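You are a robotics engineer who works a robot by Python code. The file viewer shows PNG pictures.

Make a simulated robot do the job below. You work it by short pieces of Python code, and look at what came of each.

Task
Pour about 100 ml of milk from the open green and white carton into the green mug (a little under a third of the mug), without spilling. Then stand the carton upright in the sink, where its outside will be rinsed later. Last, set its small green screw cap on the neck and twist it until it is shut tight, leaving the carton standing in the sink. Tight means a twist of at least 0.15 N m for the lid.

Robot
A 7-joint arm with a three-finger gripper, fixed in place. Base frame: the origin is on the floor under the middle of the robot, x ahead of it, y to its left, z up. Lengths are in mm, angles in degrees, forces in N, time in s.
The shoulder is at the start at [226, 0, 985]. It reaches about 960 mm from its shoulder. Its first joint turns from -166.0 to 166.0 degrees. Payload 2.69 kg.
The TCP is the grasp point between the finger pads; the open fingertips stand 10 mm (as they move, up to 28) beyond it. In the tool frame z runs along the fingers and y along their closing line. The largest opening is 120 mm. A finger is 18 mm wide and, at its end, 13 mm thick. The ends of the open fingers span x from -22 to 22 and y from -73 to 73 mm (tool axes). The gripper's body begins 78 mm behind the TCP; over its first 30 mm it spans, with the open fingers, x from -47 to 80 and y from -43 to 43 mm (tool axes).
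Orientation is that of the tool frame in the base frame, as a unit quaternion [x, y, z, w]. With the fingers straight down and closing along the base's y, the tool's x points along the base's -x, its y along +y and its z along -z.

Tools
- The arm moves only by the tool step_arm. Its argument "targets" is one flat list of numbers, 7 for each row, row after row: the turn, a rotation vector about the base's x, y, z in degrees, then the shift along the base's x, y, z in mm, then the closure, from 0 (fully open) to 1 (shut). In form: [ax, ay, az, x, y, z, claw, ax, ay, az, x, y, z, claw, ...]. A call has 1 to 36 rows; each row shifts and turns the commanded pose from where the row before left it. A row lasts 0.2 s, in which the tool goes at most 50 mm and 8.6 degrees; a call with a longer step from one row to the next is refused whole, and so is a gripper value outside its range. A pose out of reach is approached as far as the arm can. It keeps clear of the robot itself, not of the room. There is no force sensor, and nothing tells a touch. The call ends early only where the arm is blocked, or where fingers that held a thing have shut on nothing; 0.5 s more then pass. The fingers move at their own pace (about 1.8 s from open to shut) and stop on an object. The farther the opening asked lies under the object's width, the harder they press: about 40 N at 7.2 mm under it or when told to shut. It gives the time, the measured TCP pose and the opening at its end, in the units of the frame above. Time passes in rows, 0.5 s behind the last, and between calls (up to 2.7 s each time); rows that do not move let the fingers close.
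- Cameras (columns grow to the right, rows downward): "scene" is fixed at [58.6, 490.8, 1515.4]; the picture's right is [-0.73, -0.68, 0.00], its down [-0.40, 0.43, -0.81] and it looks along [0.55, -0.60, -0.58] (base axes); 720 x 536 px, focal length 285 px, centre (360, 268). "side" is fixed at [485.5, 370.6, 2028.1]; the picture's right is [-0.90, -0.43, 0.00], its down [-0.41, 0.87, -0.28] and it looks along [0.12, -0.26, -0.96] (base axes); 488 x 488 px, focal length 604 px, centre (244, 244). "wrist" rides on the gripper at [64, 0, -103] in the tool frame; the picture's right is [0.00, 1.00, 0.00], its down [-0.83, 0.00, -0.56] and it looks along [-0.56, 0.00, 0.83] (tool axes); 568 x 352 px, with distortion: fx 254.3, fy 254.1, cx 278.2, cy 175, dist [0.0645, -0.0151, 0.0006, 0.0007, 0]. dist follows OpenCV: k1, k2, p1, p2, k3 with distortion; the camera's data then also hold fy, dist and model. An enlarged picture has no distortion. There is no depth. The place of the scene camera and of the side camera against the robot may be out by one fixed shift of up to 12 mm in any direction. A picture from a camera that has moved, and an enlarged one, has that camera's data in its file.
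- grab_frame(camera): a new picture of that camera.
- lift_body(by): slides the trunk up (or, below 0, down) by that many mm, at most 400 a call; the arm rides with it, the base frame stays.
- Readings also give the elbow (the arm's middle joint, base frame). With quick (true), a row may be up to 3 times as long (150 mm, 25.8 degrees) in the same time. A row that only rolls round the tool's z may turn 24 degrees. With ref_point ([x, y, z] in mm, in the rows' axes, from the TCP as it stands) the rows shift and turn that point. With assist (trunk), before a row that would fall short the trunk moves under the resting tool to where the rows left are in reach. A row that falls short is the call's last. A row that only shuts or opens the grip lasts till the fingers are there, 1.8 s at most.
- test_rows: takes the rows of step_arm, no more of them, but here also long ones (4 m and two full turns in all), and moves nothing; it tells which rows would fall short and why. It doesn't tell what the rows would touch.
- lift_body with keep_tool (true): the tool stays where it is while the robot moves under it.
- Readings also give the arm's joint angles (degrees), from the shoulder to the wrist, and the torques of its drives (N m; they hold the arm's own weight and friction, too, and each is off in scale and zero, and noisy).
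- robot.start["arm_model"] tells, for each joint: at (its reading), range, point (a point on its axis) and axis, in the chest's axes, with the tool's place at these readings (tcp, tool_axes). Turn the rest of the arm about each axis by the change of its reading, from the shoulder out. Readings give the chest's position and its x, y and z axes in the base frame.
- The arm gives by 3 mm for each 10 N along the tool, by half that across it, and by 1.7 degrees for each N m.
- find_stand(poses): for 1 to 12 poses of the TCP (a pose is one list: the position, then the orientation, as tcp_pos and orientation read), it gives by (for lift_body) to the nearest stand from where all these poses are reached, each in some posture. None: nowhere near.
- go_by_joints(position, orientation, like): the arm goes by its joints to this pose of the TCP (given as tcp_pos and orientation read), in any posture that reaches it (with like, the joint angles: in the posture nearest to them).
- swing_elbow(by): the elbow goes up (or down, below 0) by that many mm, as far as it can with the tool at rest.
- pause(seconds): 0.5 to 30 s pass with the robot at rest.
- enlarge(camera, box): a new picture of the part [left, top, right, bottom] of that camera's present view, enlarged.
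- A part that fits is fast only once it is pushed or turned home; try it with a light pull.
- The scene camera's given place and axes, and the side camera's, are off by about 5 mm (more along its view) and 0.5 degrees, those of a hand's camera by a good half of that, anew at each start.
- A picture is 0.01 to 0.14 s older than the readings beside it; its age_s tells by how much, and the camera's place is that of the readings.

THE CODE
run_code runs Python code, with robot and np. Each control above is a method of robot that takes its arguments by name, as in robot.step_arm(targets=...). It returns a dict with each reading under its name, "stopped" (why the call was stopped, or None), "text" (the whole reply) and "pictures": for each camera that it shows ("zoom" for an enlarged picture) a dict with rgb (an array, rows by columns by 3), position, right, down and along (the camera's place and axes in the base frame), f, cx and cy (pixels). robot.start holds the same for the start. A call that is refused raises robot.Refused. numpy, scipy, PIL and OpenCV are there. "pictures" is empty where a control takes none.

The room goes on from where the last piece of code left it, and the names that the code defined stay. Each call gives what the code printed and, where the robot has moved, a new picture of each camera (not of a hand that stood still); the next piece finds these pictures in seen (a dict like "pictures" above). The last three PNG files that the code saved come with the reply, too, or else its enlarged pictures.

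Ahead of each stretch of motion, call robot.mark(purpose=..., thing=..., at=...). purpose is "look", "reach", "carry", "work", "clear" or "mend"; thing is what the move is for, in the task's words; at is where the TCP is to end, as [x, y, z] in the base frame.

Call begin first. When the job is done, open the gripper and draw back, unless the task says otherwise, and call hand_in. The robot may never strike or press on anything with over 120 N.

Request:
begin()

```text
The code runs in /workdir/runs/start0.
t: 0.0
tcp_pos: [506.5, 59.8, 1102.3]
orientation: [0.0, 1.0, 0.0, 0.001]
opening: 120.2
joint angles: [56.6, 116.2, -44.6, 113.3, -43.8, 114.3, -101.7]
joint torques: [0.27, 12.72, 4.67, -7.07, 0.0, -0.09, 0.0]
elbow: [418.9, -246.9, 1167.4]
trunk travel left (down, up): [-562.0, 51.0]
chest position: [126.1, 0.2, 984.8]
chest axes: [[1.0, 0.0, 0.0], [0.0, 1.0, 0.0], [0.0, 0.0, 1.0]]
at 0 s; pictures: scene, wrist, side
```

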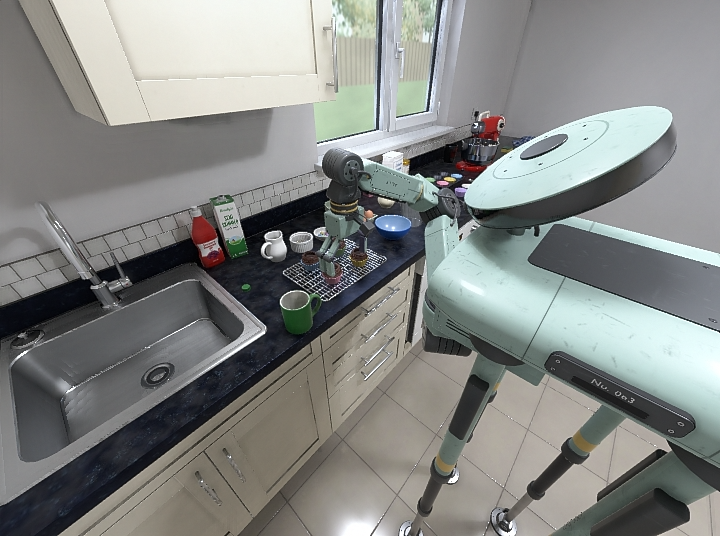

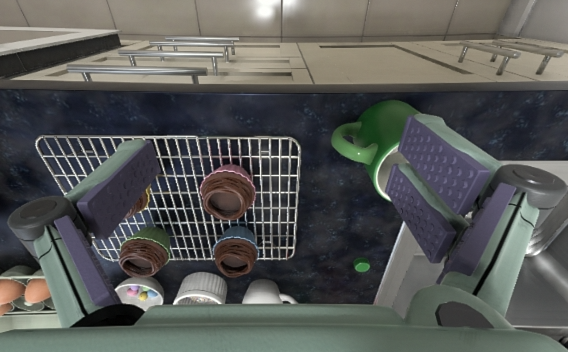

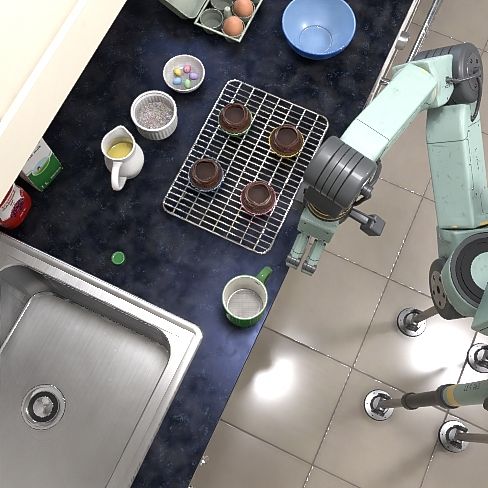

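```python
import json, cv2
from PIL import Image
print(robot.start.keys())
print(robot.start['arm_model'])
for k,v in robot.start['pictures'].items():
    print(k,{a:b for a,b in v.items() if a!='rgb'})
Z={}
Z['c']=robot.enlarge(camera='scene',box=[175,180,275,280])['pictures']['zoom']
Z['m']=robot.enlarge(camera='scene',box=[230,260,330,350])['pictures']['zoom']
Z['sc']=robot.enlarge(camera='side',box=[0,120,120,240])['pictures']['zoom']
for k,v in Z.items():
    print(k,v['rgb'].shape,{a:b for a,b in v.items() if a!='rgb'})
```

```text
dict_keys(['stopped', 'text', 't', 'tcp_pos', 'orientation', 'opening', 'joint angles', 'joint torques', 'elbow', 'trunk travel left (down, up)', 'chest position', 'chest axes', 'pictures', 'arm_model'])
{'at': [56.6, 116.21, -44.65, 113.33, -43.79, 114.26, -101.68], 'range': [[-164.0, 164.0], [-66.0, 124.0], [-147.0, 147.0], [2.0, 147.0], [-164.0, 164.0], [-115.0, 115.0], [-172.0, 172.0]], 'point': [[100.0, 0.0, 100.0], [100.0, 0.0, 0.0], [153.3, -80.9, 47.7], [292.4, -246.8, 181.5], [335.4, -159.1, 252.1], [380.5, 59.4, 352.8], [380.6, 59.4, 282.8]], 'axis': [[0.0, 0.0, -1.0], [-0.8349, -0.5504, 0.0], [0.4939, -0.7491, 0.4416], [-0.7648, -0.1325, 0.6305], [0.1844, 0.8927, 0.4113], [-0.9793, 0.2024, -0.0003], [0.0004, 0.0004, -1.0]], 'slides': [False, False, False, False, False, False, False], 'tcp': [380.6, 59.5, 117.4], 'tool_axes': [[-1.0, -0.0001, -0.0004], [-0.0001, 1.0, 0.0004], [0.0004, 0.0004, -1.0]]}
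scene {'position': array([  58.6,  490.8, 1515.4]), 'right': array([-0.7344, -0.6787,  0.    ]), 'down': array([-0.397 ,  0.4296, -0.8111]), 'along': array([ 0.5504, -0.5957, -0.585 ]), 'f': 285.0, 'cx': 360.0, 'cy': 268.0, 'age_s': 0.046}
wrist {'position': array([ 443.4,   59. , 1206.5]), 'right': array([-3.3e-03,  1.0e+00,  5.0e-04]), 'down': array([0.8315, 0.0025, 0.5555]), 'along': array([ 0.5555,  0.0022, -0.8315]), 'f': 254.3, 'cx': 278.2, 'cy': 175.0, 'fy': 254.1, 'dist': array([ 0.0645, -0.0151,  0.0006,  0.0007,  0.    ]), 'model': 'radial', 'age_s': 0.051}
side {'position': array([ 485.5,  370.6, 2028.1]), 'right': array([-0.9042, -0.4271,  0.    ]), 'down': array([-0.4095,  0.867 , -0.2839]), 'along': array([ 0.1213, -0.2567, -0.9588]), 'f': 603.7, 'cx': 244.0, 'cy': 244.0, 'age_s': 0.033}
c (536, 720, 3) {'position': array([  58.6,  490.8, 1515.4]), 'right': array([-0.7344, -0.6787,  0.    ]), 'down': array([-0.397 ,  0.4296, -0.8111]), 'along': array([ 0.5504, -0.5957, -0.585 ]), 'f': 1527.8, 'cx': 1083.6, 'cy': 471.7, 'age_s': 0.046}
m (536, 720, 3) {'position': array([  58.6,  490.8, 1515.4]), 'right': array([-0.7344, -0.6787,  0.    ]), 'down': array([-0.397 ,  0.4296, -0.8111]), 'along': array([ 0.5504, -0.5957, -0.585 ]), 'f': 1697.6, 'cx': 836.4, 'cy': 47.6, 'age_s': 0.046}
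sc (488, 488, 3) {'position': array([ 485.5,  370.6, 2028.1]), 'right': array([-0.9042, -0.4271,  0.    ]), 'down': array([-0.4095,  0.867 , -0.2839]), 'along': array([ 0.1213, -0.2567, -0.9588]), 'f': 2455.1, 'cx': 992.3, 'cy': 504.3, 'age_s': 0.033}
at 0 s; pictures: 002_zoom.png, 003_zoom.png, 004_zoom.png
```

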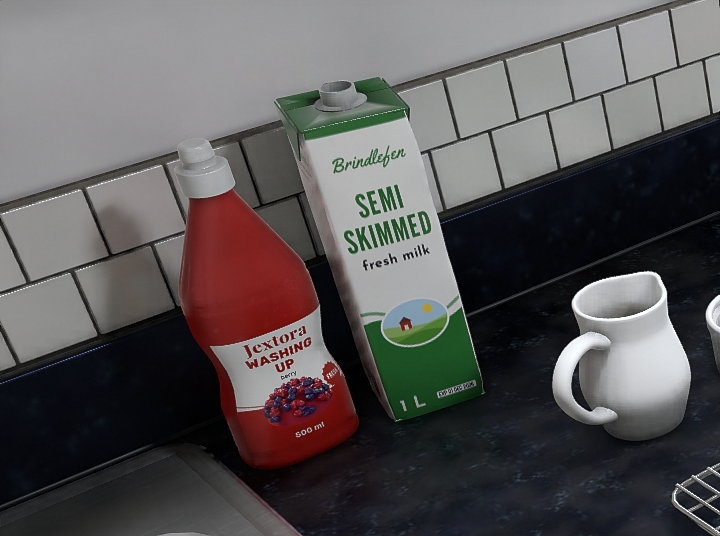

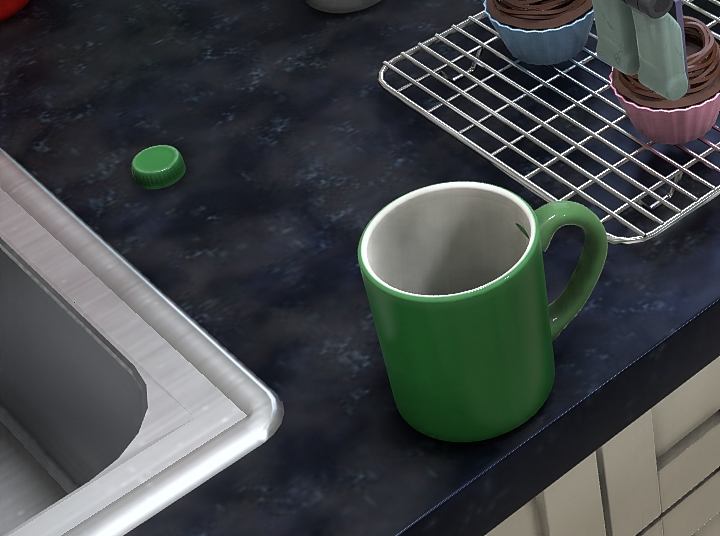

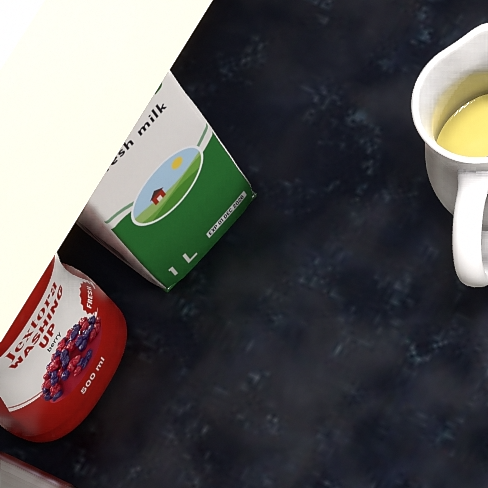

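```python
from scipy.spatial.transform import Rotation as Rot
np.set_printoptions(precision=2,suppress=True,linewidth=160)
def ray(p,u,v):
    if p.get('dist') is not None:
        K=np.array([[p['f'],0,p['cx']],[0,p['fy'],p['cy']],[0,0,1]])
        x,y=cv2.undistortPoints(np.array([[[u,v]]],float),K,np.array(p['dist'])).ravel()
    else:
        x=(u-p['cx'])/p['f'];y=(v-p['cy'])/p['f']
    d=p['along']+x*p['right']+y*p['down']
    return np.array(p['position'],float),d/np.linalg.norm(d)
def tri(*obs):
    A=np.zeros((3,3));b=np.zeros(3);R=[]
    for p,u,v in obs:
        o,d=ray(p,u,v);M=np.eye(3)-np.outer(d,d);A+=M;b+=M@o;R.append((o,M))
    X=np.linalg.solve(A,b)
    return X,np.array([np.linalg.norm(M@(X-o)) for o,M in R])
def onpl(p,u,v,val,ax=2):
    o,d=ray(p,u,v);return o+d*(val-o[ax])/d[ax]
def proj(p,X):
    X=np.atleast_2d(X)-p['position'];z=X@p['along'];x=X@p['right']/z;y=X@p['down']/z
    if p.get('dist') is not None:
        k1,k2,p1,p2,k3=p['dist'];r2=x*x+y*y;s=1+k1*r2+k2*r2**2+k3*r2**3
        x,y=x*s+2*p1*x*y+p2*(r2+2*x*x),y*s+p1*(r2+2*y*y)+2*p2*x*y
    return np.stack([x*p['f']+p['cx'],y*p.get('fy',p['f'])+p['cy']],1)
S0=robot.start['pictures']
print('carton bottom left',tri((Z['c'],396,421),(Z['sc'],167,291)))
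print('carton bottom right',tri((Z['c'],485,393),(Z['sc'],256,194)))
print('cap',tri((Z['m'],157,159),(S0['side'],118,257),(S0['wrist'],362,266)))
def enl(cam,box): return robot.enlarge(camera=cam,box=box)['pictures']['zoom']
Z['smug']=enl('side',[205,255,290,340])
Z['scap']=enl('side',[80,220,160,300])
Z['sink']=enl('scene',[0,230,300,500])
```

```text
carton bottom left (array([1043.91,  148.8 ,  899.54]), array([6.1, 6.1]))
carton bottom right (array([1030.55,   85.52,  899.64]), array([6.42, 6.42]))
cap (array([832.36, 206.38, 914.23]), array([5.18, 7.58, 2.99]))
at 0 s; pictures: 005_zoom.png, 006_zoom.png, 007_zoom.png
```

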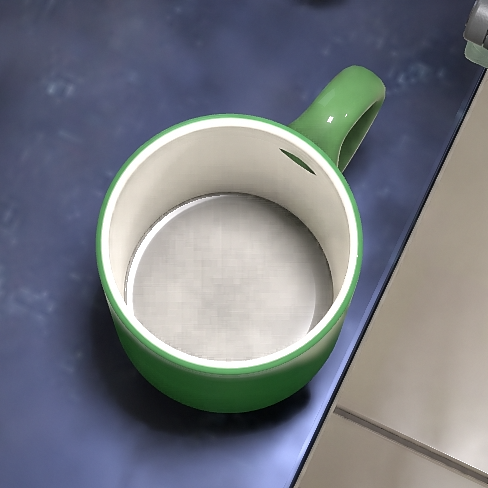

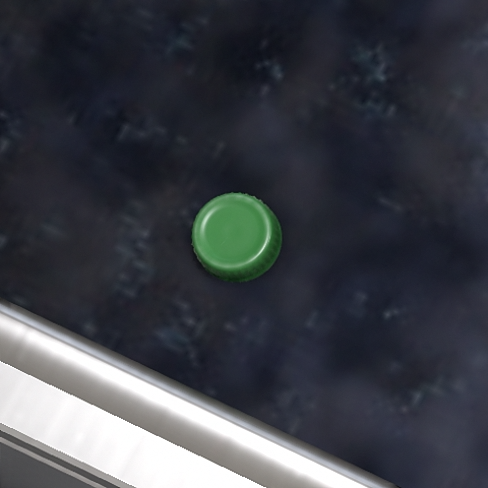

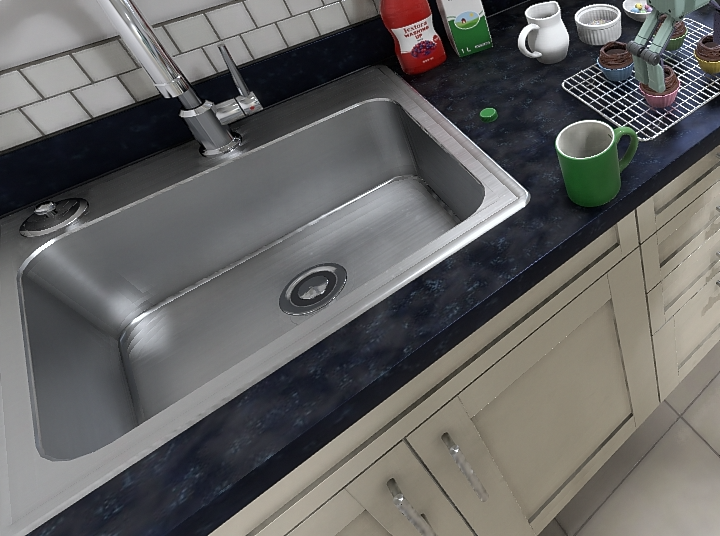

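```python
Z['w1']=enl('wrist',[180,80,480,310])
Z['g_sc']=enl('scene',[265,190,405,310])
Z['g_si']=enl('side',[150,70,400,320])
for k in ['w1','g_sc','g_si']:
    print(k,Z[k]['rgb'].shape,{a:b for a,b in Z[k].items() if a!='rgb'})
```

```text
w1 (351, 568, 3) {'position': array([ 443.4,   59. , 1206.5]), 'right': array([-0.,  1.,  0.]), 'down': array([0.83, 0.  , 0.56]), 'along': array([ 0.56,  0.  , -0.83]), 'f': 394.0, 'cx': 208.2, 'cy': 145.6, 'age_s': 0.051}
g_sc (536, 720, 3) {'position': array([  58.6,  490.8, 1515.4]), 'right': array([-0.73, -0.68,  0.  ]), 'down': array([-0.4 ,  0.43, -0.81]), 'along': array([ 0.55, -0.6 , -0.58]), 'f': 1273.2, 'cx': 471.7, 'cy': 348.4, 'age_s': 0.046}
g_si (488, 488, 3) {'position': array([ 485.5,  370.6, 2028.1]), 'right': array([-0.9 , -0.43,  0.  ]), 'down': array([-0.41,  0.87, -0.28]), 'along': array([ 0.12, -0.26, -0.96]), 'f': 1178.4, 'cx': 183.5, 'cy': 339.6, 'age_s': 0.033}
at 0 s; pictures: 008_zoom.png, 009_zoom.png, 010_zoom.png
```

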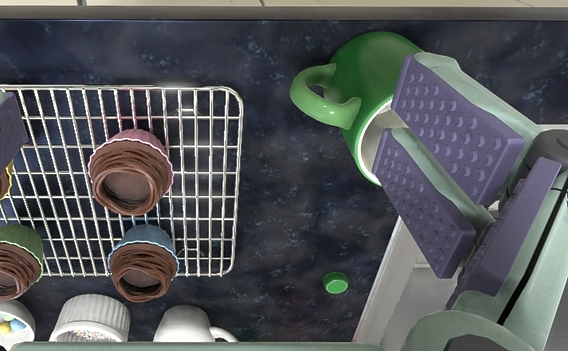

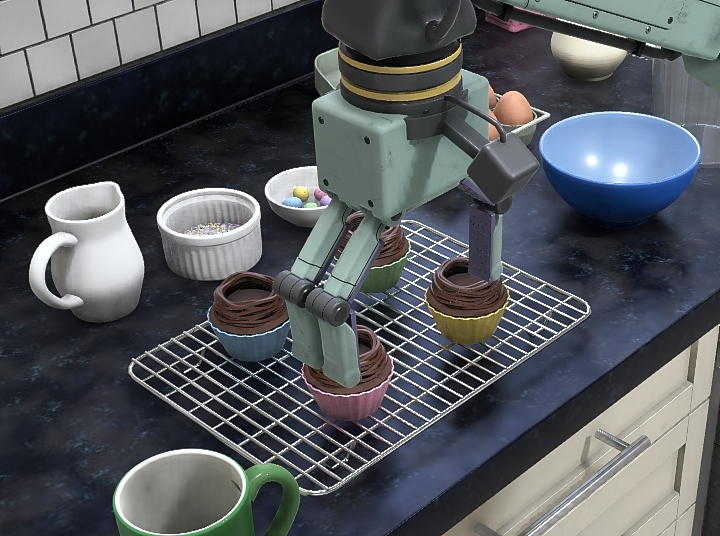

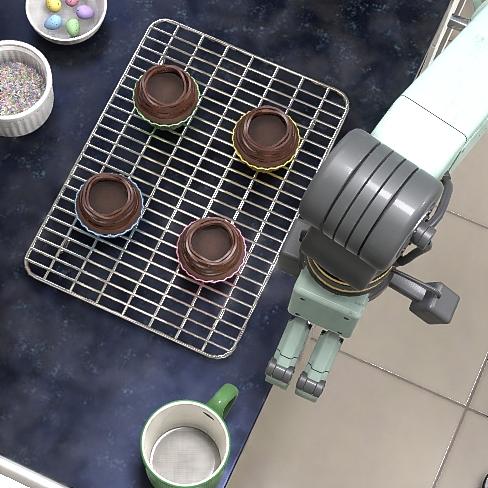

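```python
Z['ctop']=enl('scene',[200,183,250,220])
Z['sdrain']=enl('side',[0,270,218,488])
Z['tap']=enl('scene',[0,180,220,400])
for k in ['ctop','sdrain','tap']:
    print(k,Z[k]['rgb'].shape,{a:b for a,b in Z[k].items() if a in('f','cx','cy')})
```

```text
ctop (536, 720, 3) {'f': 4104.6, 'cx': 2304.0, 'cy': 1225.6}
sdrain (488, 488, 3) {'f': 1351.4, 'cx': 546.2, 'cy': -58.2}
tap (536, 720, 3) {'f': 694.5, 'cx': 877.1, 'cy': 214.4}
at 0 s; pictures: 011_zoom.png, 012_zoom.png, 013_zoom.png
```

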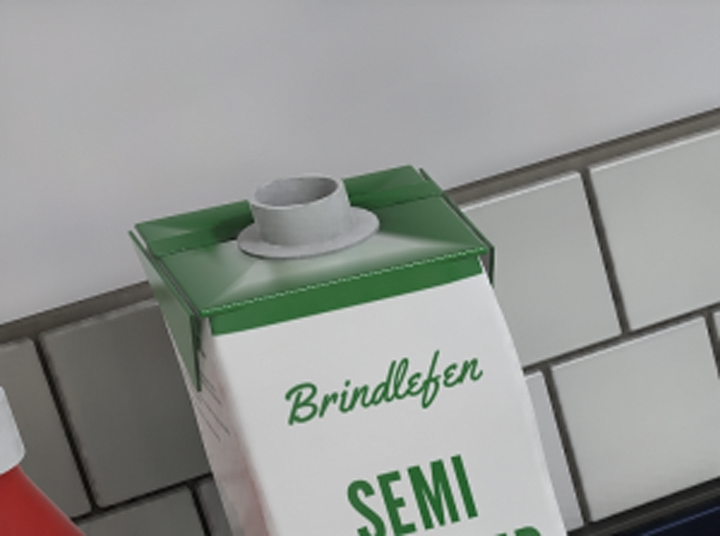

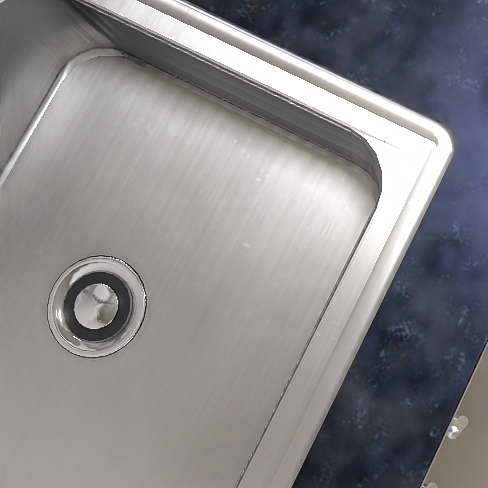

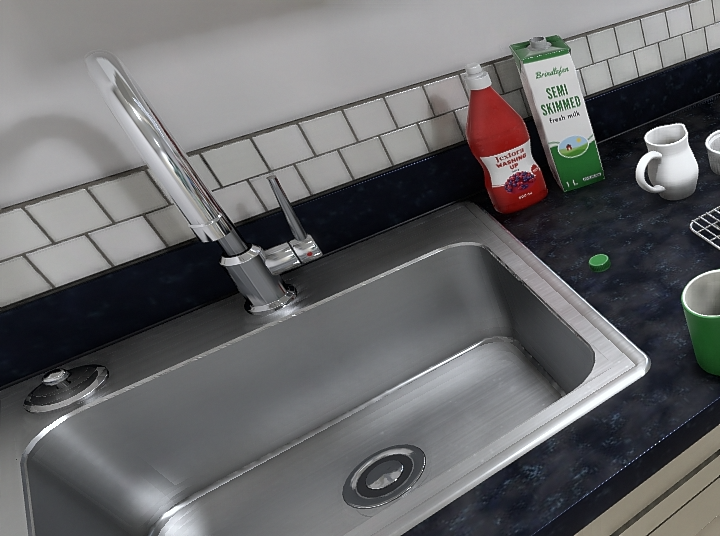

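```python
from scipy.optimize import least_squares
for k in ['c','m','sink','g_sc','ctop','tap']: Z[k]['cam']='scene'
for k in ['sc','smug','scap','g_si','sdrain']: Z[k]['cam']='side'
Z['w1']['cam']='wrist'
for k in S0: S0[k]['cam']=k
CAL=np.zeros(21)
def corr(p,c=None):
    c=CAL if c is None else c
    q=dict(p);i={'scene':0,'side':6,'wrist':12}[p['cam']]
    M=np.stack([p['right'],p['down'],p['along']],1)
    M2=M@Rot.from_rotvec(np.radians(c[i+3:i+6])).as_matrix()
    q['position']=p['position']+M@c[i:i+3]+(c[18:21] if p['cam']!='wrist' else 0)
    q['right'],q['down'],q['along']=M2.T
    return q
PRI=np.array([4,4,6,.35,.35,.35]*2+[2.2,2.2,3,.2,.2,.2]+[5,5,5])
OBS={
'rA':[(Z['g_sc'],315,493,2.5),(Z['g_si'],226,357,2),(Z['w1'],236,93,1.5)],
'rB':[(Z['g_sc'],131,367,2.5),(Z['g_si'],26,268,2),(Z['w1'],229,272,1.5)],
'rC':[(Z['g_sc'],589,309,2.5),(Z['g_si'],347,98,2),(S0['wrist'],37,139,1.5)],
'cap':[(Z['m'],156,158,1.5),(Z['scap'],231,229,2),(Z['w1'],336,285,.7)],
'cbl':[(Z['c'],396,421,1.5),(Z['sc'],167,291,2)],
'cbr':[(Z['c'],485,393,1.5),(Z['sc'],256,194,2)],
'csun':[(Z['c'],427,308,1),(Z['sc'],177,162,1.5)],
'mug':[(Z['m'],449.5,240,1.5),(Z['smug'],229.5,245,1.5)],
'drain':[(Z['tap'],384,476.5,1),(Z['sdrain'],97,306,1.5)],
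'blue':[(Z['g_sc'],243,286,3),(Z['g_si'],107,193,2),(Z['w1'],139,281,2)],
'sinkc':[(Z['m'],247,415,2),(Z['sdrain'],402,148,4)],
}
OBS.pop('sinkc')
def bundle(OBS,extra=None,verbose=True):
    names=list(OBS)
    X0=np.array([tri(*[(o[0],o[1],o[2]) for o in OBS[n]])[0] for n in names])
    def res(v):
        c=v[:21];X=v[21:].reshape(-1,3);r=[c/PRI]
        for n,x in zip(names,X):
            for p,u,w,s in OBS[n]:
                r.append((proj(corr(p,c),x)[0]-[u,w])/s)
        if extra: r.append(np.array(extra(dict(zip(names,X)),c)))
        return np.concatenate(r)
    s=least_squares(res,np.r_[np.zeros(21),X0.ravel()])
    cov=np.linalg.inv(s.jac.T@s.jac);sd=np.sqrt(np.diag(cov))
    c=s.x[:21];X=dict(zip(names,s.x[21:].reshape(-1,3)))
    if verbose:
        print('cost',s.cost,'cal',c)
        for i,n in enumerate(names):
            print(n,X[n],'sd',sd[21+3*i:24+3*i],'res',np.concatenate([proj(corr(p,c),X[n])[0]-[u,w] for p,u,w,_ in OBS[n]]))
    return c,X
CAL,PX=bundle(OBS,lambda X,c:[(X['cbl'][2]-X['cbr'][2])/.3,(X['cap'][2]-X['cbl'][2]-12)/2])
zc=PX['cbl'][2]
# front face plane of the carton
e=PX['cbl']-PX['cbr'];e[2]=0;print('w',np.linalg.norm(e));e/=np.linalg.norm(e);n=np.array([e[1],-e[0],0]);print('n',n,np.degrees(np.arctan2(n[1],n[0])))
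def onplane(p,u,v,P,n):
    o,d=ray(corr(p),u,v);return o+d*((P-o)@n)/(d@n)
tl=onplane(Z['ctop'],203,314,PX['cbl'],n);tr=onplane(Z['ctop'],490,250,PX['cbl'],n);print(tl,tr,np.linalg.norm(tl-tr))
zt=(tl[2]+tr[2])/2
for uv in [(135,228),(412,168),(308,232)]: print(onpl(corr(Z['ctop']),*uv,zt))
print('bottle',[onpl(corr(Z['c']),*uv,zc) for uv in [(255,468),(310,458),(357,430)]])
print('bottle s',[onpl(corr(Z['sc']),*uv,zc) for uv in [(30,441),(85,412),(127,335)]])
print('jug',[onpl(corr(Z['c']),*uv,zc) for uv in [(643,440)]])
print('wall',[onpl(corr(Z['c']),*uv,zc) for uv in [(470,314),(719,227)]])
print('edge',[onpl(corr(S0['side']),*uv,zc) for uv in [(187,487),(262,328),(410,5)]])
print('sink rim',[onpl(corr(Z['sdrain']),*uv,zc) for uv in [(450,135),(180,0),(285,487),(350,130),(381,200),(238,487),(90,0)]])
print('sink bottom',[onpl(corr(Z['sdrain']),*uv,PX['drain'][2]) for uv in [(110,55),(70,65),(0,185),(340,157)]])
print('sink inner rim',[onpl(corr(Z['sink']),*uv,zc) for uv in [(385,100),(485,195),(50,460),(20,265),(200,170)]])
```

```text
cost 5.4502407209284724 cal [-0.26 -1.13  0.46  0.    0.23  0.15 -0.17  1.34 -0.56 -0.24 -0.12 -0.19 -0.26 -0.19  0.2   0.01 -0.02 -0.03  0.51  1.35  1.02]
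rA [581.67  81.33 922.76] sd [3.38 2.55 5.08] res [ 0.28 -1.16 -1.32 -0.03  0.08 -0.76]
rB [798.21  82.5  923.11] sd [4.96 2.83 5.  ] res [-2.37 -1.12  0.97 -0.33 -0.3  -0.76]
rC [ 584.63 -228.58  919.38] sd [3.77 5.31 5.89] res [ 0.85 -0.1   0.29  0.09  0.3   0.39]
cap [832.12 208.65 915.2 ] sd [4.64 2.81 4.52] res [-0.51 -0.48  0.5   0.18 -0.07  0.01]
cbl [1039.67  153.08  904.24] sd [6.47 3.08 4.98] res [-0.52  0.65  0.4  -0.84]
cbr [1026.33   90.12  904.25] sd [6.38 3.09 4.99] res [-0.08  0.33  0.02 -0.28]
csun [1028.53  112.73  985.1 ] sd [6.3  3.   4.62] res [ 0.38 -0.14 -0.45  0.44]
mug [ 572.45  189.55 1000.08] sd [3.13 2.74 4.02] res [-0.33  0.12  0.18 -0.16]
drain [874.9  530.01 729.55] sd [5.97 4.7  7.38] res [ 0.22 -0.08 -0.25  0.37]
blue [749.92  -3.77 975.  ] sd [4.72 3.07 4.8 ] res [ 4.42  2.62 -1.25  0.81  0.08  1.93]
w 64.35223178928214
n [ 0.98 -0.21  0.  ] -11.959845206958695
[1039.91  154.22 1125.26] [1026.19   89.45 1125.25] 66.2015340370904
[1103.54  141.61 1125.26]
[1090.63   76.53 1125.26]
[1069.72  114.05 1125.26]
bottle [array([1056.78,  246.37,  904.24]), array([1040.53,  215.35,  904.24]), array([1049.61,  176.83,  904.24])]
bottle s [array([1059.47,  248.41,  904.24]), array([1043.28,  224.41,  904.24]), array([1045.5 ,  181.69,  904.24])]
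jug [array([888.7 ,  46.49, 904.24])]
wall [array([1141.17,   37.08,  904.24]), array([1119.37, -190.31,  904.24])]
edge [array([527.9 , 517.36, 904.24]), array([527.27, 210.68, 904.24]), array([ 534.27, -571.82,  904.24])]
sink rim [array([628.02, 263.49, 904.24]), array([888.68, 259.67, 904.24]), array([621.08, 562.82, 904.24]), array([705.12, 295.64, 904.24]), array([655.23, 335.63, 904.24]), array([654.01, 578.53, 904.24]), array([958.3 , 292.86, 904.24])]
sink bottom [array([985.49, 319.65, 729.55]), array([1015.67,  345.04,  729.55]), array([1015.61,  473.47,  729.55]), array([735.77, 310.61, 729.55])]
sink inner rim [array([1008.39,  307.5 ,  904.24]), array([678.41, 302.64, 904.24]), array([677.67, 754.6 , 904.24]), array([1004.41,  759.67,  904.24]), array([1039.79,  566.18,  904.24])]
at 0 s; pictures: none, as the robot has not moved
```

```python
sc=corr(S0['scene']);si=corr(S0['side'])
for z in [1380,1400,1420,1440]:
    print(z,onpl(sc,110,125,z),onpl(sc,335,99,z),onpl(sc,75,110,z),'|',onpl(si,0,200,z),onpl(si,125,0,z))
AM=robot.start['arm_model']
AX=np.array(AM['axis']);AX/=np.linalg.norm(AX,axis=1)[:,None];PT=np.array(AM['point']);Q0=np.array(AM['at']);RNG=np.array(AM['range'])
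def fk(q,chest=(126.1,0.2,984.8)):
    R=np.eye(3);t=np.array(chest,float);pts=[];axs=[]
    for i in range(7):
        pts.append(R@PT[i]+t);axs.append(R@AX[i])
        Ri=Rot.from_rotvec(AX[i]*np.radians(q[i]-Q0[i])).as_matrix()
        t=t+R@(PT[i]-Ri@PT[i]);R=R@Ri
    return R@np.array(AM['tcp'])+t,R@np.array(AM['tool_axes']).T,np.array(pts),np.array(axs)
def toolR(yaw,pitch,roll=0):
    # carton frame: x=approach heading, z=up ; roll about the heading (positive = top to the right)
    p=np.radians(pitch)
    z=np.array([np.cos(p),0,-np.sin(p)]);x=np.array([np.sin(p),0,np.cos(p)]);y=np.cross(z,x)
    return Rot.from_euler('z',yaw,degrees=True)*Rot.from_euler('x',roll,degrees=True)*Rot.from_matrix(np.stack([x,y,z],1))
def rows_from(P,R,poses):
    out=[]
    for p,r,c in poses:
        out+=list(np.degrees((r*R.inv()).as_rotvec()))+list(np.array(p,float)-P)+[c]
        P=np.array(p,float);R=r
    return [float(v) for v in out]
P0=np.array(robot.start['tcp_pos']);R0=Rot.from_quat(robot.start['orientation'])
print(np.degrees((toolR(-12,30)*R0.inv()).as_rotvec()))
t=robot.test_rows(targets=rows_from(P0,R0,[([930,144,1130],toolR(-12,30),0.2),([1065,115,1080],toolR(-12,30),0.2)]))
print(t)
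```

```text
1380 [1131.41  320.28 1380.  ] [1175.15 -555.89 1380.  ] [1581.4   327.25 1380.  ] | [ 842.5   275.64 1380.  ] [ 843.13  -23.57 1380.  ]
1400 [ 975.08  345.27 1400.  ] [1012.44 -403.06 1400.  ] [1359.42  351.23 1400.  ] | [ 831.5   278.65 1400.  ] [ 832.11  -11.34 1400.  ]
1420 [ 818.75  370.27 1420.  ] [ 849.73 -250.22 1420.  ] [1137.43  375.2  1420.  ] | [ 820.51  281.65 1420.  ] [ 821.1     0.88 1420.  ]
1440 [ 662.42  395.26 1440.  ] [ 687.02  -97.39 1440.  ] [ 915.44  399.18 1440.  ] | [ 809.51  284.66 1440.  ] [ 810.09   13.11 1440.  ]
[-84.84   8.92 146.61]
{'stopped': None, 'text': 'would fall short: row 1, 2 (row 1: joint 2, 6 at its end (1 is at the shoulder); short by 392.0 mm and 154.0 degrees; another posture of the arm reaches the last pose; with assist the robot looks for a place from which the rows are in reach)', 'would fall short': 'row 1, 2 (row 1: joint 2, 6 at its end (1 is at the shoulder); short by 392.0 mm and 154.0 degrees; another posture of the arm reaches the last pose; with assist the robot looks for a place from which the rows are in reach)', 'pictures': {}}
at 0 s; pictures: scene, wrist, side
```

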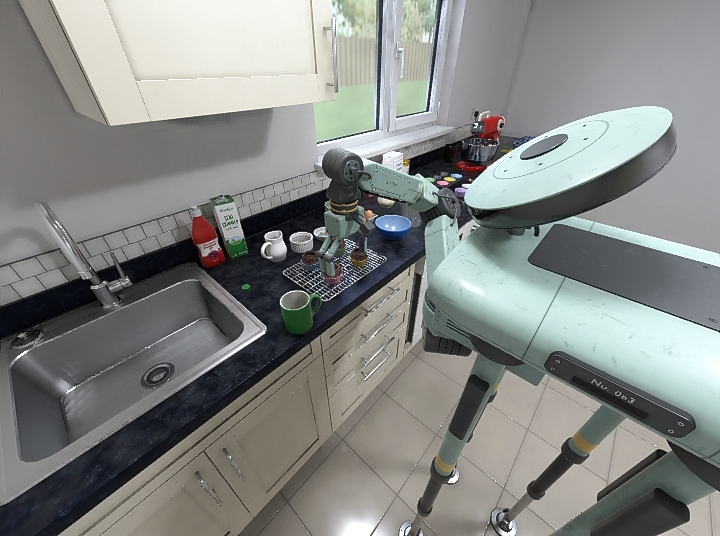

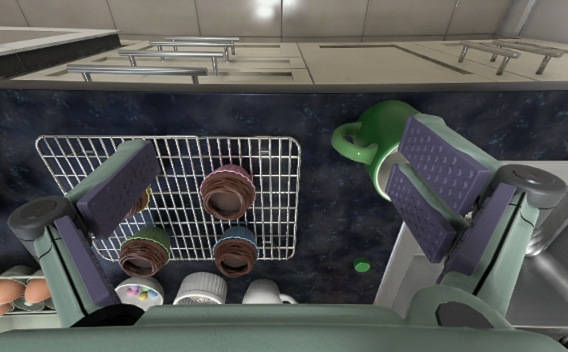

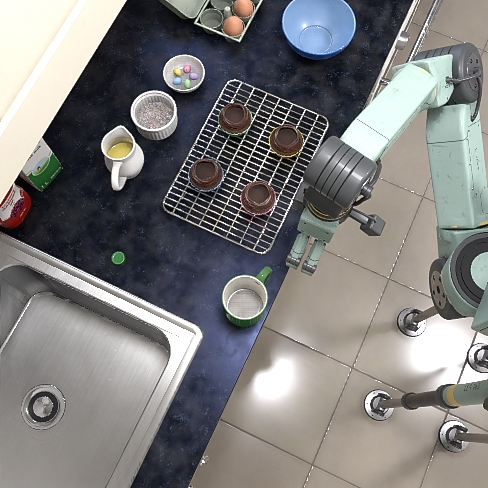

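```python
def ik(q,P,R,chest=(126.1,0.2,984.8),it=30,k0=0.05):
    q=np.array(q,float);Rm=R.as_matrix()
    mid=RNG.mean(1);half=(RNG[:,1]-RNG[:,0])/2
    for i in range(it):
        p,r,pts,axs=fk(q,chest)
        e=np.r_[(P-p)/300,Rot.from_matrix(Rm@r.T).as_rotvec()]
        J=np.vstack([np.cross(axs,p-pts).T/300,axs.T])
        Ji=J.T@np.linalg.inv(J@J.T+1e-4*np.eye(6))
        g=-((q-mid)/half)**5*(k0 if i<5 else 0)
        dq=Ji@e+(np.eye(7)-Ji@J)@g
        m=np.abs(dq).max()
        if m>.2: dq*=.2/m
        q=np.clip(q+np.degrees(dq),RNG[:,0],RNG[:,1])
    p,r,pts,axs=fk(q,chest)
    return q,np.linalg.norm(P-p),np.degrees(Rot.from_matrix(Rm@r.T).magnitude()),pts
def sim(q,poses,chest=(126.1,0.2,984.8),every=1,tag=''):
    for i,(P,R,c) in enumerate(poses):
        q,ep,er,pts=ik(q,np.array(P,float),R,chest)
        if i%every==0 or i==len(poses)-1: print(tag,i,np.round(P),'q',np.round(q),'err %.0f %.0f'%(ep,er),'el',np.round(pts[3]),'wr',np.round(pts[5]))
    return q
def sm(s): return s*s*(3-2*s)
def reach_path(Pend,n,sgn,yaw=-12,pitch=30):
    out=[]
    for i in range(1,n+1):
        s=i/n
        R=toolR(yaw*s,90+(pitch-90)*s)*Rot.from_euler('z',sgn*180*(1-s),degrees=True)
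        out.append((P0+(np.array(Pend)-P0)*s,R,0.2*s))
    return out
for sgn in (1,-1):
    pp=reach_path([930,144,1130],24,sgn)
    q=sim(Q0,pp,every=4,tag=sgn)
    print(robot.test_rows(targets=rows_from(P0,R0,pp+[([1065,115,1080],toolR(-12,30),0.2)]))['text'])
qg=sim(q,[([1065,115,1080],toolR(-12,30),0.2),([1065,115,1100],toolR(-12,30),0.2)])
for yaw,sg in [(0,1),(30,1),(60,1),(90,1),(0,-1),(30,-1),(60,-1),(90,-1)]:
    print('--',yaw,sg)
    d=Rot.from_euler('z',yaw,degrees=True).apply([0,-sg,0])
    Pp=np.array([572,190,1060])-55*d
    pp=[(np.array([1065,115,1100])*(1-s)+s*(Pp-60*d+[0,0,70]),toolR(-12+(yaw+12)*s,30),1) for s in np.linspace(0,1,12)]
    q=sim(qg,pp,every=20)
    pp=[((Pp+(1-s)*(-60*d+[0,0,70])),toolR(yaw,30,sg*90*s),1) for s in np.linspace(0,1,10)]
    q=sim(q,pp[1:],every=4)
```

```text
1 0 [ 524.   63. 1103.] q [  55.  116.  -45.  112.  -48.  114. -109.] err 0 0 el [ 427. -241. 1164.] wr [ 514.   63. 1339.]
1 4 [ 595.   77. 1108.] q [  49.  115.  -49.  108.  -63.  113. -143.] err 0 0 el [ 452. -222. 1160.] wr [ 544.   80. 1338.]
1 8 [ 665.   91. 1113.] q [  41.  111.  -50.  104.  -81.  115. -172.] err 2 3 el [ 494. -193. 1133.] wr [ 576.   99. 1330.]
1 12 [ 736.  105. 1117.] q [  40.  115.  -58.   99.  -91.  105. -172.] err 0 37 el [ 490. -180. 1154.] wr [ 610.  120. 1316.]
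1 16 [ 806.  119. 1122.] q [  39.  124.  -74.   93.  -92.   87. -172.] err 17 67 el [ 475. -158. 1194.] wr [ 660.  140. 1285.]
1 20 [ 877.  133. 1127.] q [  27.  124.  -96.   86.  -99.   78. -172.] err 111 90 el [ 510. -104. 1183.] wr [ 730.  183. 1186.]
1 23 [ 930.  144. 1130.] q [  11.  124. -121.   85. -102.   72. -172.] err 228 96 el [ 535.  -30. 1171.] wr [ 751.  237. 1057.]
would fall short: row 9, 10, 11, 12, 13, 14, 15, 16, 17, 18, 19, 20, 21, 22, 23, 24, 25 (row 9: joint 6, 7 at its end (1 is at the shoulder); short by 5.0 mm and 2.0 degrees; another posture of the arm reaches the last pose; with assist the robot looks for a place from which the rows are in reach)
-1 0 [ 524.   63. 1103.] q [ 58. 119. -47. 112. -46. 112. -97.] err 0 0 el [ 410. -244. 1178.] wr [ 514.   63. 1339.]
-1 4 [ 595.   77. 1108.] q [ 57. 123. -53. 108. -57. 104. -73.] err 0 0 el [ 408. -226. 1200.] wr [ 544.   80. 1338.]
-1 8 [ 665.   91. 1113.] q [ 51. 123. -58. 104. -70. 101. -44.] err 0 0 el [ 434. -207. 1197.] wr [ 575.   98. 1330.]
-1 12 [ 736.  105. 1117.] q [ 44. 121. -62.  99. -85.  98. -14.] err 0 0 el [ 465. -184. 1184.] wr [ 610.  120. 1316.]
-1 16 [ 806.  119. 1122.] q [  36.  118.  -67.   94. -101.   95.   16.] err 0 0 el [ 498. -158. 1164.] wr [ 649.  143. 1295.]
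-1 20 [ 877.  133. 1127.] q [  29.  114.  -71.   87. -117.   91.   44.] err 0 0 el [ 528. -126. 1139.] wr [ 693.  168. 1270.]
-1 23 [ 930.  144. 1130.] q [  23.  111.  -74.   80. -128.   87.   66.] err 0 0 el [ 547.  -98. 1121.] wr [ 731.  186. 1248.]
every row is in reach
 0 [1065  115 1080] q [  10.  105.  -80.   45. -131.   67.   52.] err 0 0 el [ 573.  -23. 1086.] wr [ 866.  157. 1198.]
 1 [1065  115 1100] q [   8.  107.  -80.   41. -130.   67.   49.] err 0 0 el [ 570.  -12. 1097.] wr [ 866.  157. 1218.]
-- 0 1
 0 [1065.  115. 1100.] q [   8.  107.  -81.   41. -129.   67.   49.] err 0 0 el [ 569.  -12. 1098.] wr [ 866.  157. 1218.]
 11 [ 572.  305. 1130.] q [  11.  124.  -63.  119. -105.  115.  102.] err 5 1 el [ 516.  -24. 1200.] wr [ 371.  304. 1246.]
 0 [ 572.  298. 1122.] q [  15.  122.  -59.  124. -107.  113.  110.] err 0 0 el [ 521.  -46. 1189.] wr [ 368.  278. 1238.]
 4 [ 572.  272. 1091.] q [  27.  106.  -54.  143. -124.  101.  141.] err 0 0 el [ 541. -130. 1105.] wr [ 368.  182. 1167.]
 8 [ 572.  245. 1060.] q [  35.   81.  -67.  147. -162.   95.  164.] err 95 13 el [ 537. -181.  944.] wr [ 440.  142. 1076.]
-- 30 1
 0 [1065.  115. 1100.] q [   8.  107.  -81.   41. -129.   67.   49.] err 0 0 el [ 569.  -12. 1098.] wr [ 866.  157. 1218.]
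 11 [ 514.  290. 1130.] q [ 27. 117. -44. 135. -99.  97.  85.] err 0 0 el [ 514. -118. 1169.] wr [ 338.  188. 1248.]
 0 [ 518.  284. 1122.] q [  29.  111.  -42.  137. -101.   94.   90.] err 0 0 el [ 524. -137. 1137.] wr [ 351.  164. 1238.]
 4 [ 531.  261. 1091.] q [  37.   85.  -42.  147. -110.   79.  109.] err 10 1 el [ 527. -201.  978.] wr [ 407.   81. 1171.]
 8 [ 544.  238. 1060.] q [  46.   49.  -51.  147. -125.   64.  118.] err 86 10 el [ 445. -184.  763.] wr [ 488.   24. 1056.]
-- 60 1
 0 [1065.  115. 1100.] q [   8.  107.  -81.   41. -129.   67.   49.] err 0 0 el [ 569.  -12. 1098.] wr [ 866.  157. 1218.]
 11 [ 472.  248. 1130.] q [ 44. 101. -31. 141. -81.  75.  52.] err 0 0 el [ 491. -227. 1081.] wr [ 370.   71. 1248.]
 0 [ 478.  244. 1122.] q [ 44.  95. -33. 141. -80.  73.  55.] err 0 0 el [ 495. -233. 1048.] wr [ 394.   57. 1238.]
 4 [ 501.  231. 1091.] q [ 47.  73. -41. 140. -74.  63.  66.] err 0 0 el [ 483. -243.  907.] wr [ 477.    9. 1167.]
 8 [ 524.  218. 1060.] q [ 53.  51. -51. 141. -71.  55.  77.] err 0 0 el [ 425. -217.  774.] wr [ 524.  -18. 1060.]
-- 90 1
 0 [1065.  115. 1100.] q [   8.  107.  -81.   41. -129.   67.   49.] err 0 0 el [ 569.  -12. 1098.] wr [ 866.  157. 1218.]
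 11 [ 457.  190. 1130.] q [ 50.  86. -31. 133. -53.  73.   7.] err 0 0 el [ 473. -264.  987.] wr [ 457.  -14. 1248.]
 0 [ 464.  190. 1122.] q [ 50.  84. -35. 131. -50.  73.  10.] err 0 0 el [ 475. -262.  975.] wr [ 484.  -14. 1238.]
 4 [ 490.  190. 1091.] q [ 50.  76. -48. 124. -38.  72.  24.] err 0 0 el [ 475. -254.  918.] wr [ 580.  -14. 1167.]
 8 [ 517.  190. 1060.] q [ 53.  66. -61. 121. -27.  67.  40.] err 0 0 el [ 453. -248.  853.] wr [ 635.  -14. 1060.]
-- 0 -1
 0 [1065.  115. 1100.] q [   8.  107.  -81.   41. -129.   67.   49.] err 0 0 el [ 569.  -12. 1098.] wr [ 866.  157. 1218.]
 11 [ 572.   75. 1130.] q [ 61. 112. -34. 141. -93. 102.  84.] err 0 0 el [ 399. -272. 1150.] wr [ 368.   75. 1248.]
 0 [ 572.   82. 1122.] q [ 61. 119. -37. 141. -93. 103.  81.] err 0 0 el [ 391. -254. 1182.] wr [ 368.  102. 1238.]
 4 [ 572.  108. 1091.] q [ 41. 124. -57. 141. -99. 115.  67.] err 36 11 el [ 464. -164. 1202.] wr [ 381.  186. 1169.]
 8 [ 572.  135. 1060.] q [ 12. 124. -87. 143. -95. 115.  58.] err 150 34 el [ 524.  -27. 1188.] wr [ 353.  261. 1053.]
-- 30 -1
 0 [1065.  115. 1100.] q [   8.  107.  -81.   41. -129.   67.   49.] err 0 0 el [ 569.  -12. 1098.] wr [ 866.  157. 1218.]
 11 [ 630.   90. 1130.] q [ 64.  96. -39. 134. -91.  79.  47.] err 0 0 el [ 400. -310. 1050.] wr [ 453.  -11. 1248.]
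 0 [ 626.   96. 1122.] q [ 65. 100. -40. 137. -95.  80.  44.] err 0 0 el [ 396. -307. 1073.] wr [ 439.   12. 1238.]
 4 [ 613.  119. 1091.] q [  62.  115.  -49.  147. -114.   88.   38.] err 10 1 el [ 397. -266. 1160.] wr [ 398.   95. 1174.]
 8 [ 600.  142. 1060.] q [  46.  124.  -72.  147. -141.  109.   26.] err 68 11 el [ 453. -187. 1195.] wr [ 417.  159. 1096.]
-- 60 -1
 0 [1065.  115. 1100.] q [   8.  107.  -81.   41. -129.   67.   49.] err 0 0 el [ 569.  -12. 1098.] wr [ 866.  157. 1218.]
 11 [ 672.  132. 1130.] q [ 55.  89. -44. 117. -75.  71.   8.] err 0 0 el [ 452. -282. 1002.] wr [ 570.  -44. 1248.]
 0 [ 666.  136. 1122.] q [ 57.  89. -45. 122. -81.  70.   6.] err 0 0 el [ 444. -288. 1006.] wr [ 546.  -30. 1238.]
 4 [ 643.  149. 1091.] q [  62.   91.  -50.  142. -111.   64.   -1.] err 0 0 el [ 417. -306. 1012.] wr [ 463.   18. 1167.]
 8 [ 620.  162. 1060.] q [  66.   87.  -68.  147. -155.   64.  -12.] err 108 12 el [ 400. -317.  976.] wr [ 481.   21. 1077.]
-- 90 -1
 0 [1065.  115. 1100.] q [   8.  107.  -81.   41. -129.   67.   49.] err 0 0 el [ 569.  -12. 1098.] wr [ 866.  157. 1218.]
 11 [ 687.  190. 1130.] q [ 39.  87. -45.  97. -59.  81. -23.] err 0 0 el [ 521. -209.  992.] wr [ 687.  -14. 1248.]
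 0 [ 680.  190. 1122.] q [ 42.  85. -45. 103. -64.  77. -27.] err 0 0 el [ 512. -221.  981.] wr [ 660.  -14. 1238.]
 4 [ 654.  190. 1091.] q [ 51.  75. -47. 127. -86.  62. -45.] err 0 0 el [ 471. -257.  915.] wr [ 563.  -14. 1167.]
 8 [ 627.  190. 1060.] q [  59.   57.  -58.  143. -109.   47.  -74.] err 0 0 el [ 413. -254.  807.] wr [ 509.  -14. 1060.]
at 0 s; pictures: scene, wrist, side
```

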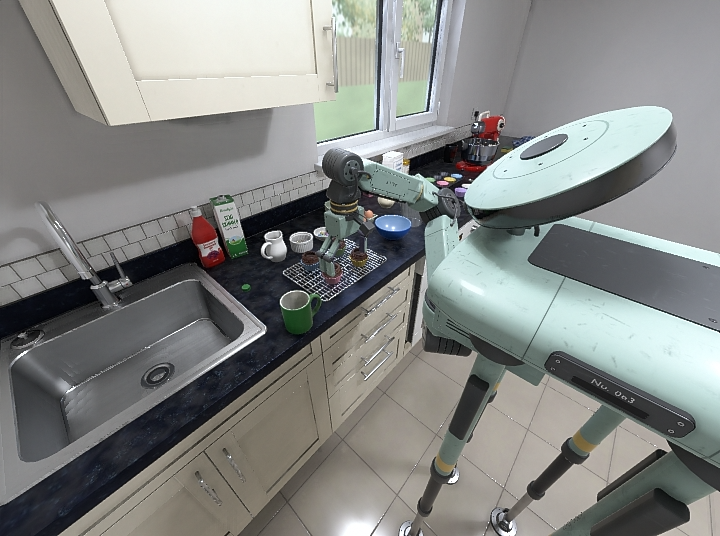

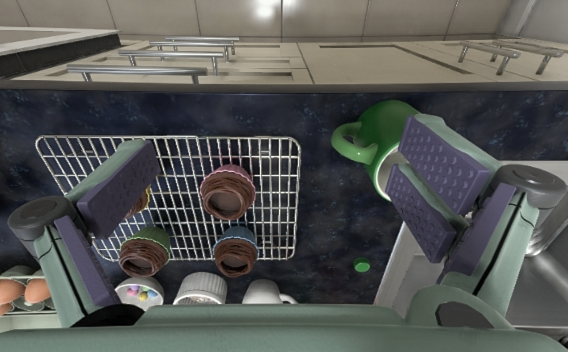

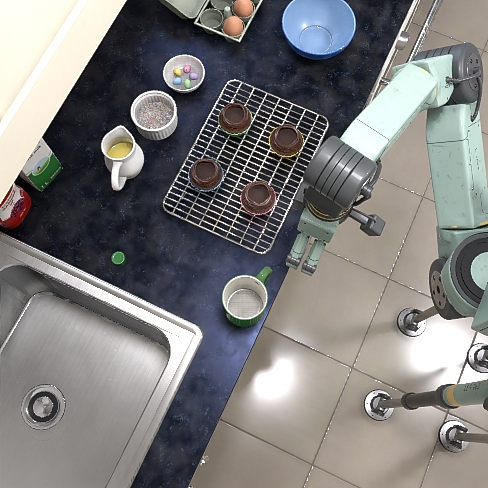

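```python
CMD={'P':P0.copy(),'R':R0,'c':0.0}
LOG=[]
def show(r):
    R=Rot.from_quat(r['orientation'])
    print('t',r['t'],'stopped',r['stopped'],'pos',np.array(r['tcp_pos']),'dP',np.array(r['tcp_pos'])-CMD['P'],'dR',np.degrees((R*CMD['R'].inv()).as_rotvec()),'open',r['opening'])
    print('  q',np.array(r['joint angles']),'tq',np.array(r['joint torques']),'elbow',np.array(r['elbow']),'chest',np.array(r['chest position']))
def go(poses,quiet=False,**kw):
    rows=rows_from(CMD['P'],CMD['R'],poses)
    r=robot.step_arm(targets=rows,**kw)
    CMD.update(P=np.array(poses[-1][0],float),R=poses[-1][1],c=poses[-1][2])
    LOG.append(r)
    if not quiet or r['stopped']: show(r)
    return r
def chk(poses):
    a=np.array(rows_from(CMD['P'],CMD['R'],poses)).reshape(-1,7)
    print('rows',len(a),'max turn %.2f'%np.linalg.norm(a[:,:3],axis=1).max(),'max shift %.1f'%np.linalg.norm(a[:,3:6],axis=1).max())
    print(robot.test_rows(targets=[float(v) for v in a.ravel()])['text'])
def ease(n,a=0.2):
    t=(np.arange(n)+.5)/n;v=np.minimum(1,np.minimum(t,1-t)/a);return np.cumsum(v)/v.sum()
def enl(cam,box):
    p=robot.enlarge(camera=cam,box=[int(round(b)) for b in box])['pictures']['zoom'];p['cam']=cam;return p
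def grab(cam):
    p=robot.grab_frame(camera=cam)['pictures'][cam];p['cam']=cam;return p
Pe=np.array([963,137,1140.])
pp=[(P0+(Pe-P0)*s,toolR(-12*s,90-60*s)*Rot.from_euler('z',-180*(1-s),degrees=True),0.17*s) for s in ease(28,0.15)]
chk(pp)
robot.mark(purpose='reach',thing='milk carton',at=[1065,115,1080])
r=go(pp)
print(r['pictures'].keys())
```

```text
rows 28 max turn 8.45 max shift 19.5
every row is in reach
t 6.1 stopped None pos [ 963.4  136.3 1140.6] dP [ 0.4 -0.7  0.6] dR [-0.08 -0.34 -0.09] open 100.5
  q [  19.1  108.8  -71.8   70.5 -131.7   84.6   60. ] tq [ 0.42 24.03  5.95 -0.67 -1.78 -1.   -0.1 ] elbow [ 556.2  -77.7 1111.6] chest [126.4   0.3 984.1]
dict_keys([])
at 6 s; pictures: scene, wrist, side
```

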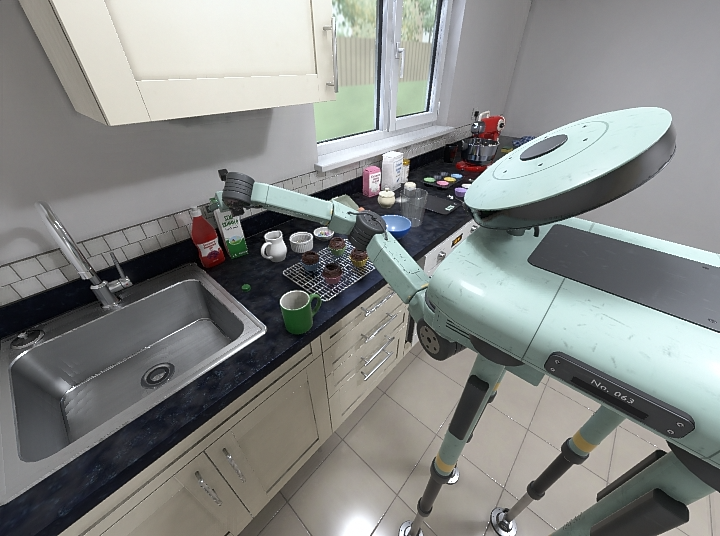

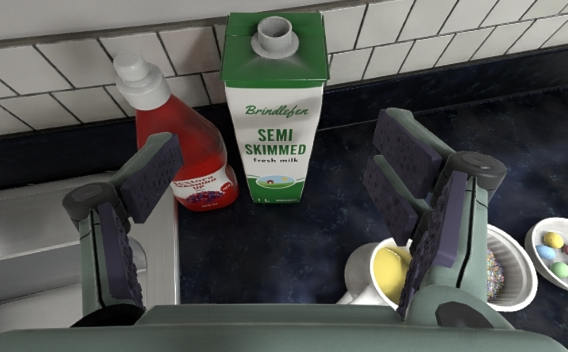

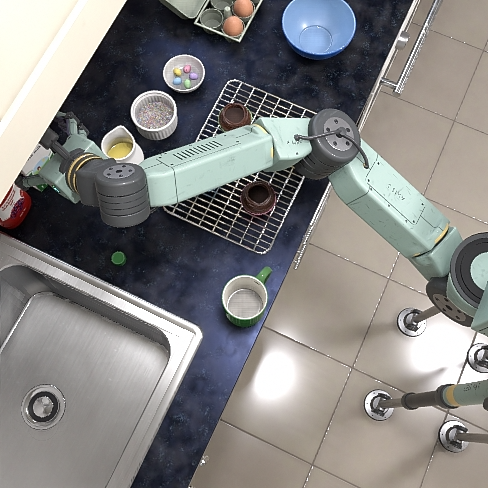

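```python
Z['w2t']=enl('wrist',[190,0,360,105])
Z['w2b']=enl('wrist',[190,110,360,215])
Z['w2']=grab('wrist')
for k in ['w2t','w2b']:
    print(k,Z[k]['rgb'].shape,{a:b for a,b in Z[k].items() if a!='rgb'})
for n_ in ['cbl','cbr','csun']: print(n_,proj(corr(Z['w2b']),PX[n_]))
print(proj(corr(Z['w2t']),np.array([tl,tr])))
```

```text
w2t (351, 568, 3) {'position': array([ 907.3,  147.6, 1247.5]), 'right': array([-0.21, -0.98,  0.  ]), 'down': array([-0.88,  0.19, -0.45]), 'along': array([ 0.44, -0.1 , -0.89]), 'f': 858.9, 'cx': 294.6, 'cy': 581.1, 'age_s': 0.025, 'cam': 'wrist'}
w2b (351, 568, 3) {'position': array([ 907.3,  147.6, 1247.5]), 'right': array([-0.21, -0.98,  0.  ]), 'down': array([-0.88,  0.19, -0.45]), 'along': array([ 0.44, -0.1 , -0.89]), 'f': 852.3, 'cx': 294.7, 'cy': 217.0, 'age_s': 0.025, 'cam': 'wrist'}
cbl [[214.99 307.43]]
cbr [[365.56 307.48]]
csun [[318.31 231.13]]
[[117.39 270.91]
 [458.88 271.73]]
at 6 s; pictures: 022_zoom.png, 023_zoom.png
```

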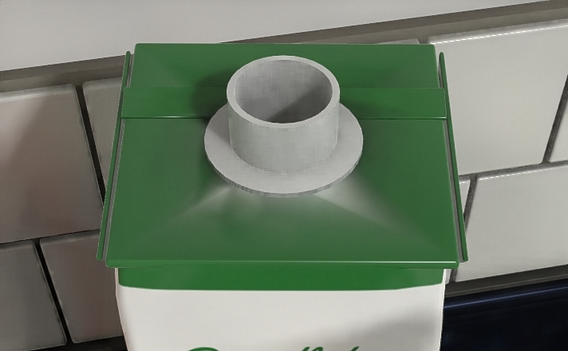

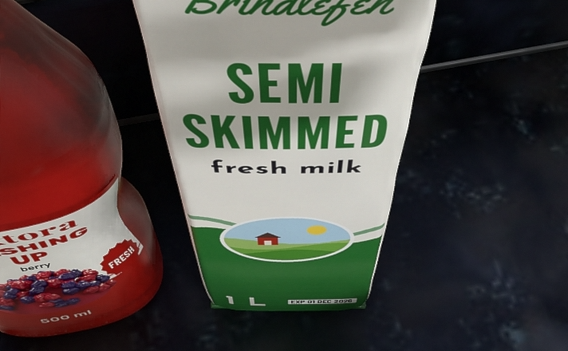

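```python
OBS['cbl'].append((Z['w2b'],211,308,1.5));OBS['cbr'].append((Z['w2b'],366,307,1.5));OBS['csun'].append((Z['w2b'],317,231,1))
OBS['ctl']=[(Z['ctop'],203,314,4),(Z['w2t'],106,263,2)]
OBS['ctr']=[(Z['ctop'],490,250,4),(Z['w2t'],458,264,2)]
OBS['cul']=[(Z['ctop'],136,226,4),(Z['w2t'],136,43,2)]
OBS['cur']=[(Z['ctop'],412,166,4),(Z['w2t'],434,44,2)]
OBS['neck']=[(Z['ctop'],296,190.5,2),(Z['w2t'],283,91.5,1)]
def EX(X,c): return [(X['cbl'][2]-X['cbr'][2])/.3,(X['cap'][2]-X['cbl'][2]-12)/2,(X['ctl'][2]-X['ctr'][2])/.3,(X['cul'][2]-X['cur'][2])/.3]
CAL,PX=bundle(OBS,EX)
Ct=np.mean([PX[k] for k in ['ctl','ctr','cul','cur']],0);print('top centre',Ct)
e=PX['ctl']-PX['ctr']+PX['cul']-PX['cur'];print('yaw',np.degrees(np.arctan2(-e[0],e[1])),np.linalg.norm(e)/2,np.linalg.norm(PX['ctl']-PX['cul']))
w=corr(Z['w2t']);zn=PX['neck'][2]
print('neck OD',np.linalg.norm(onpl(w,226.5,91,zn)-onpl(w,340,91,zn)),'ID',np.linalg.norm(onpl(w,234,91,zn)-onpl(w,333,91,zn)))
print('bottle top',tri((corr(Z['c']),194,146),(corr(Z['w2']),126,59)))
print('jug top',tri((corr(Z['c']),615,298),(corr(S0['side']),118,143)),'handle',tri((corr(Z['c']),554,375),(corr(S0['side']),117,190)))
```

```text
cost 7.475170378565845 cal [-0.35 -1.32  0.45  0.11  0.2   0.21  0.01  1.13  1.04 -0.27 -0.12 -0.19  0.24  0.78  0.09 -0.08  0.01 -0.05  0.73  0.63  0.3 ]
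rA [581.5   81.8  925.87] sd [2.14 1.25 4.35] res [-0.02 -1.44 -1.47 -0.17  0.08 -1.01]
rB [796.66  83.09 926.58] sd [2.94 1.33 4.19] res [-2.33 -0.9   1.   -0.36 -0.3  -0.65]
rC [ 584.66 -226.36  922.12] sd [2.6  4.29 5.32] res [-0.08  0.43 -0.15  0.18 -0.24  0.15]
cap [830.44 208.56 918.75] sd [2.1  0.73 3.6 ] res [-0.19 -0.38  0.52 -0.04  0.13  0.17]
cbl [1036.27  153.98  908.8 ] sd [2.78 0.81 3.63] res [-0.88  1.08  0.11 -0.    0.7  -0.16]
cbr [1023.22   90.59  908.8 ] sd [2.7  0.87 3.63] res [ 0.36  0.24  0.22 -1.04 -0.6   0.11]
csun [1025.07  113.44  989.41] sd [2.66 0.8  3.33] res [ 0.51 -0.17 -0.21  0.47 -0.11 -0.08]
mug [ 572.2   189.44 1002.4 ] sd [1.86 1.36 3.62] res [-0.31  0.11  0.17 -0.15]
drain [872.87 528.49 734.48] sd [3.57 2.58 5.89] res [ 0.3  -0.11 -0.35  0.52]
blue [748.57  -2.66 978.11] sd [2.95 1.84 4.14] res [ 4.25  2.95 -1.18  0.9  -0.11  2.1 ]
ctl [1036.36  155.42 1129.08] sd [3.3  1.02 2.97] res [-2.59 -0.21  0.54  0.26]
ctr [1022.71   90.72 1129.06] sd [3.15 1.32 2.97] res [-1.4  -0.47  0.26  0.12]
cul [1102.37  141.35 1128.77] sd [4.85 1.14 3.3 ] res [-1.72 -1.14  0.36  0.33]
cur [1088.8    76.33 1128.77] sd [4.7  1.74 3.31] res [ 1.05 -0.43 -0.26 -0.03]
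neck [1061.39  116.35 1141.11] sd [4.34 1.24 3.22] res [ 0.89  0.2  -0.17 -0.09]
top centre [1062.56  115.96 1128.92]
yaw -11.85175644476221 66.26526649370126 67.48875219384873
neck OD 21.83118759565053 ID 19.042261363407707
bottle top (array([1060.97,  211.03, 1131.43]), array([1.09, 1.09]))
jug top (array([ 909.5 ,   31.57, 1007.67]), array([2.34, 2.34])) handle (array([868.89, 108.91, 998.04]), array([0.32, 0.32]))
at 6 s; pictures: none, as the robot has not moved
```

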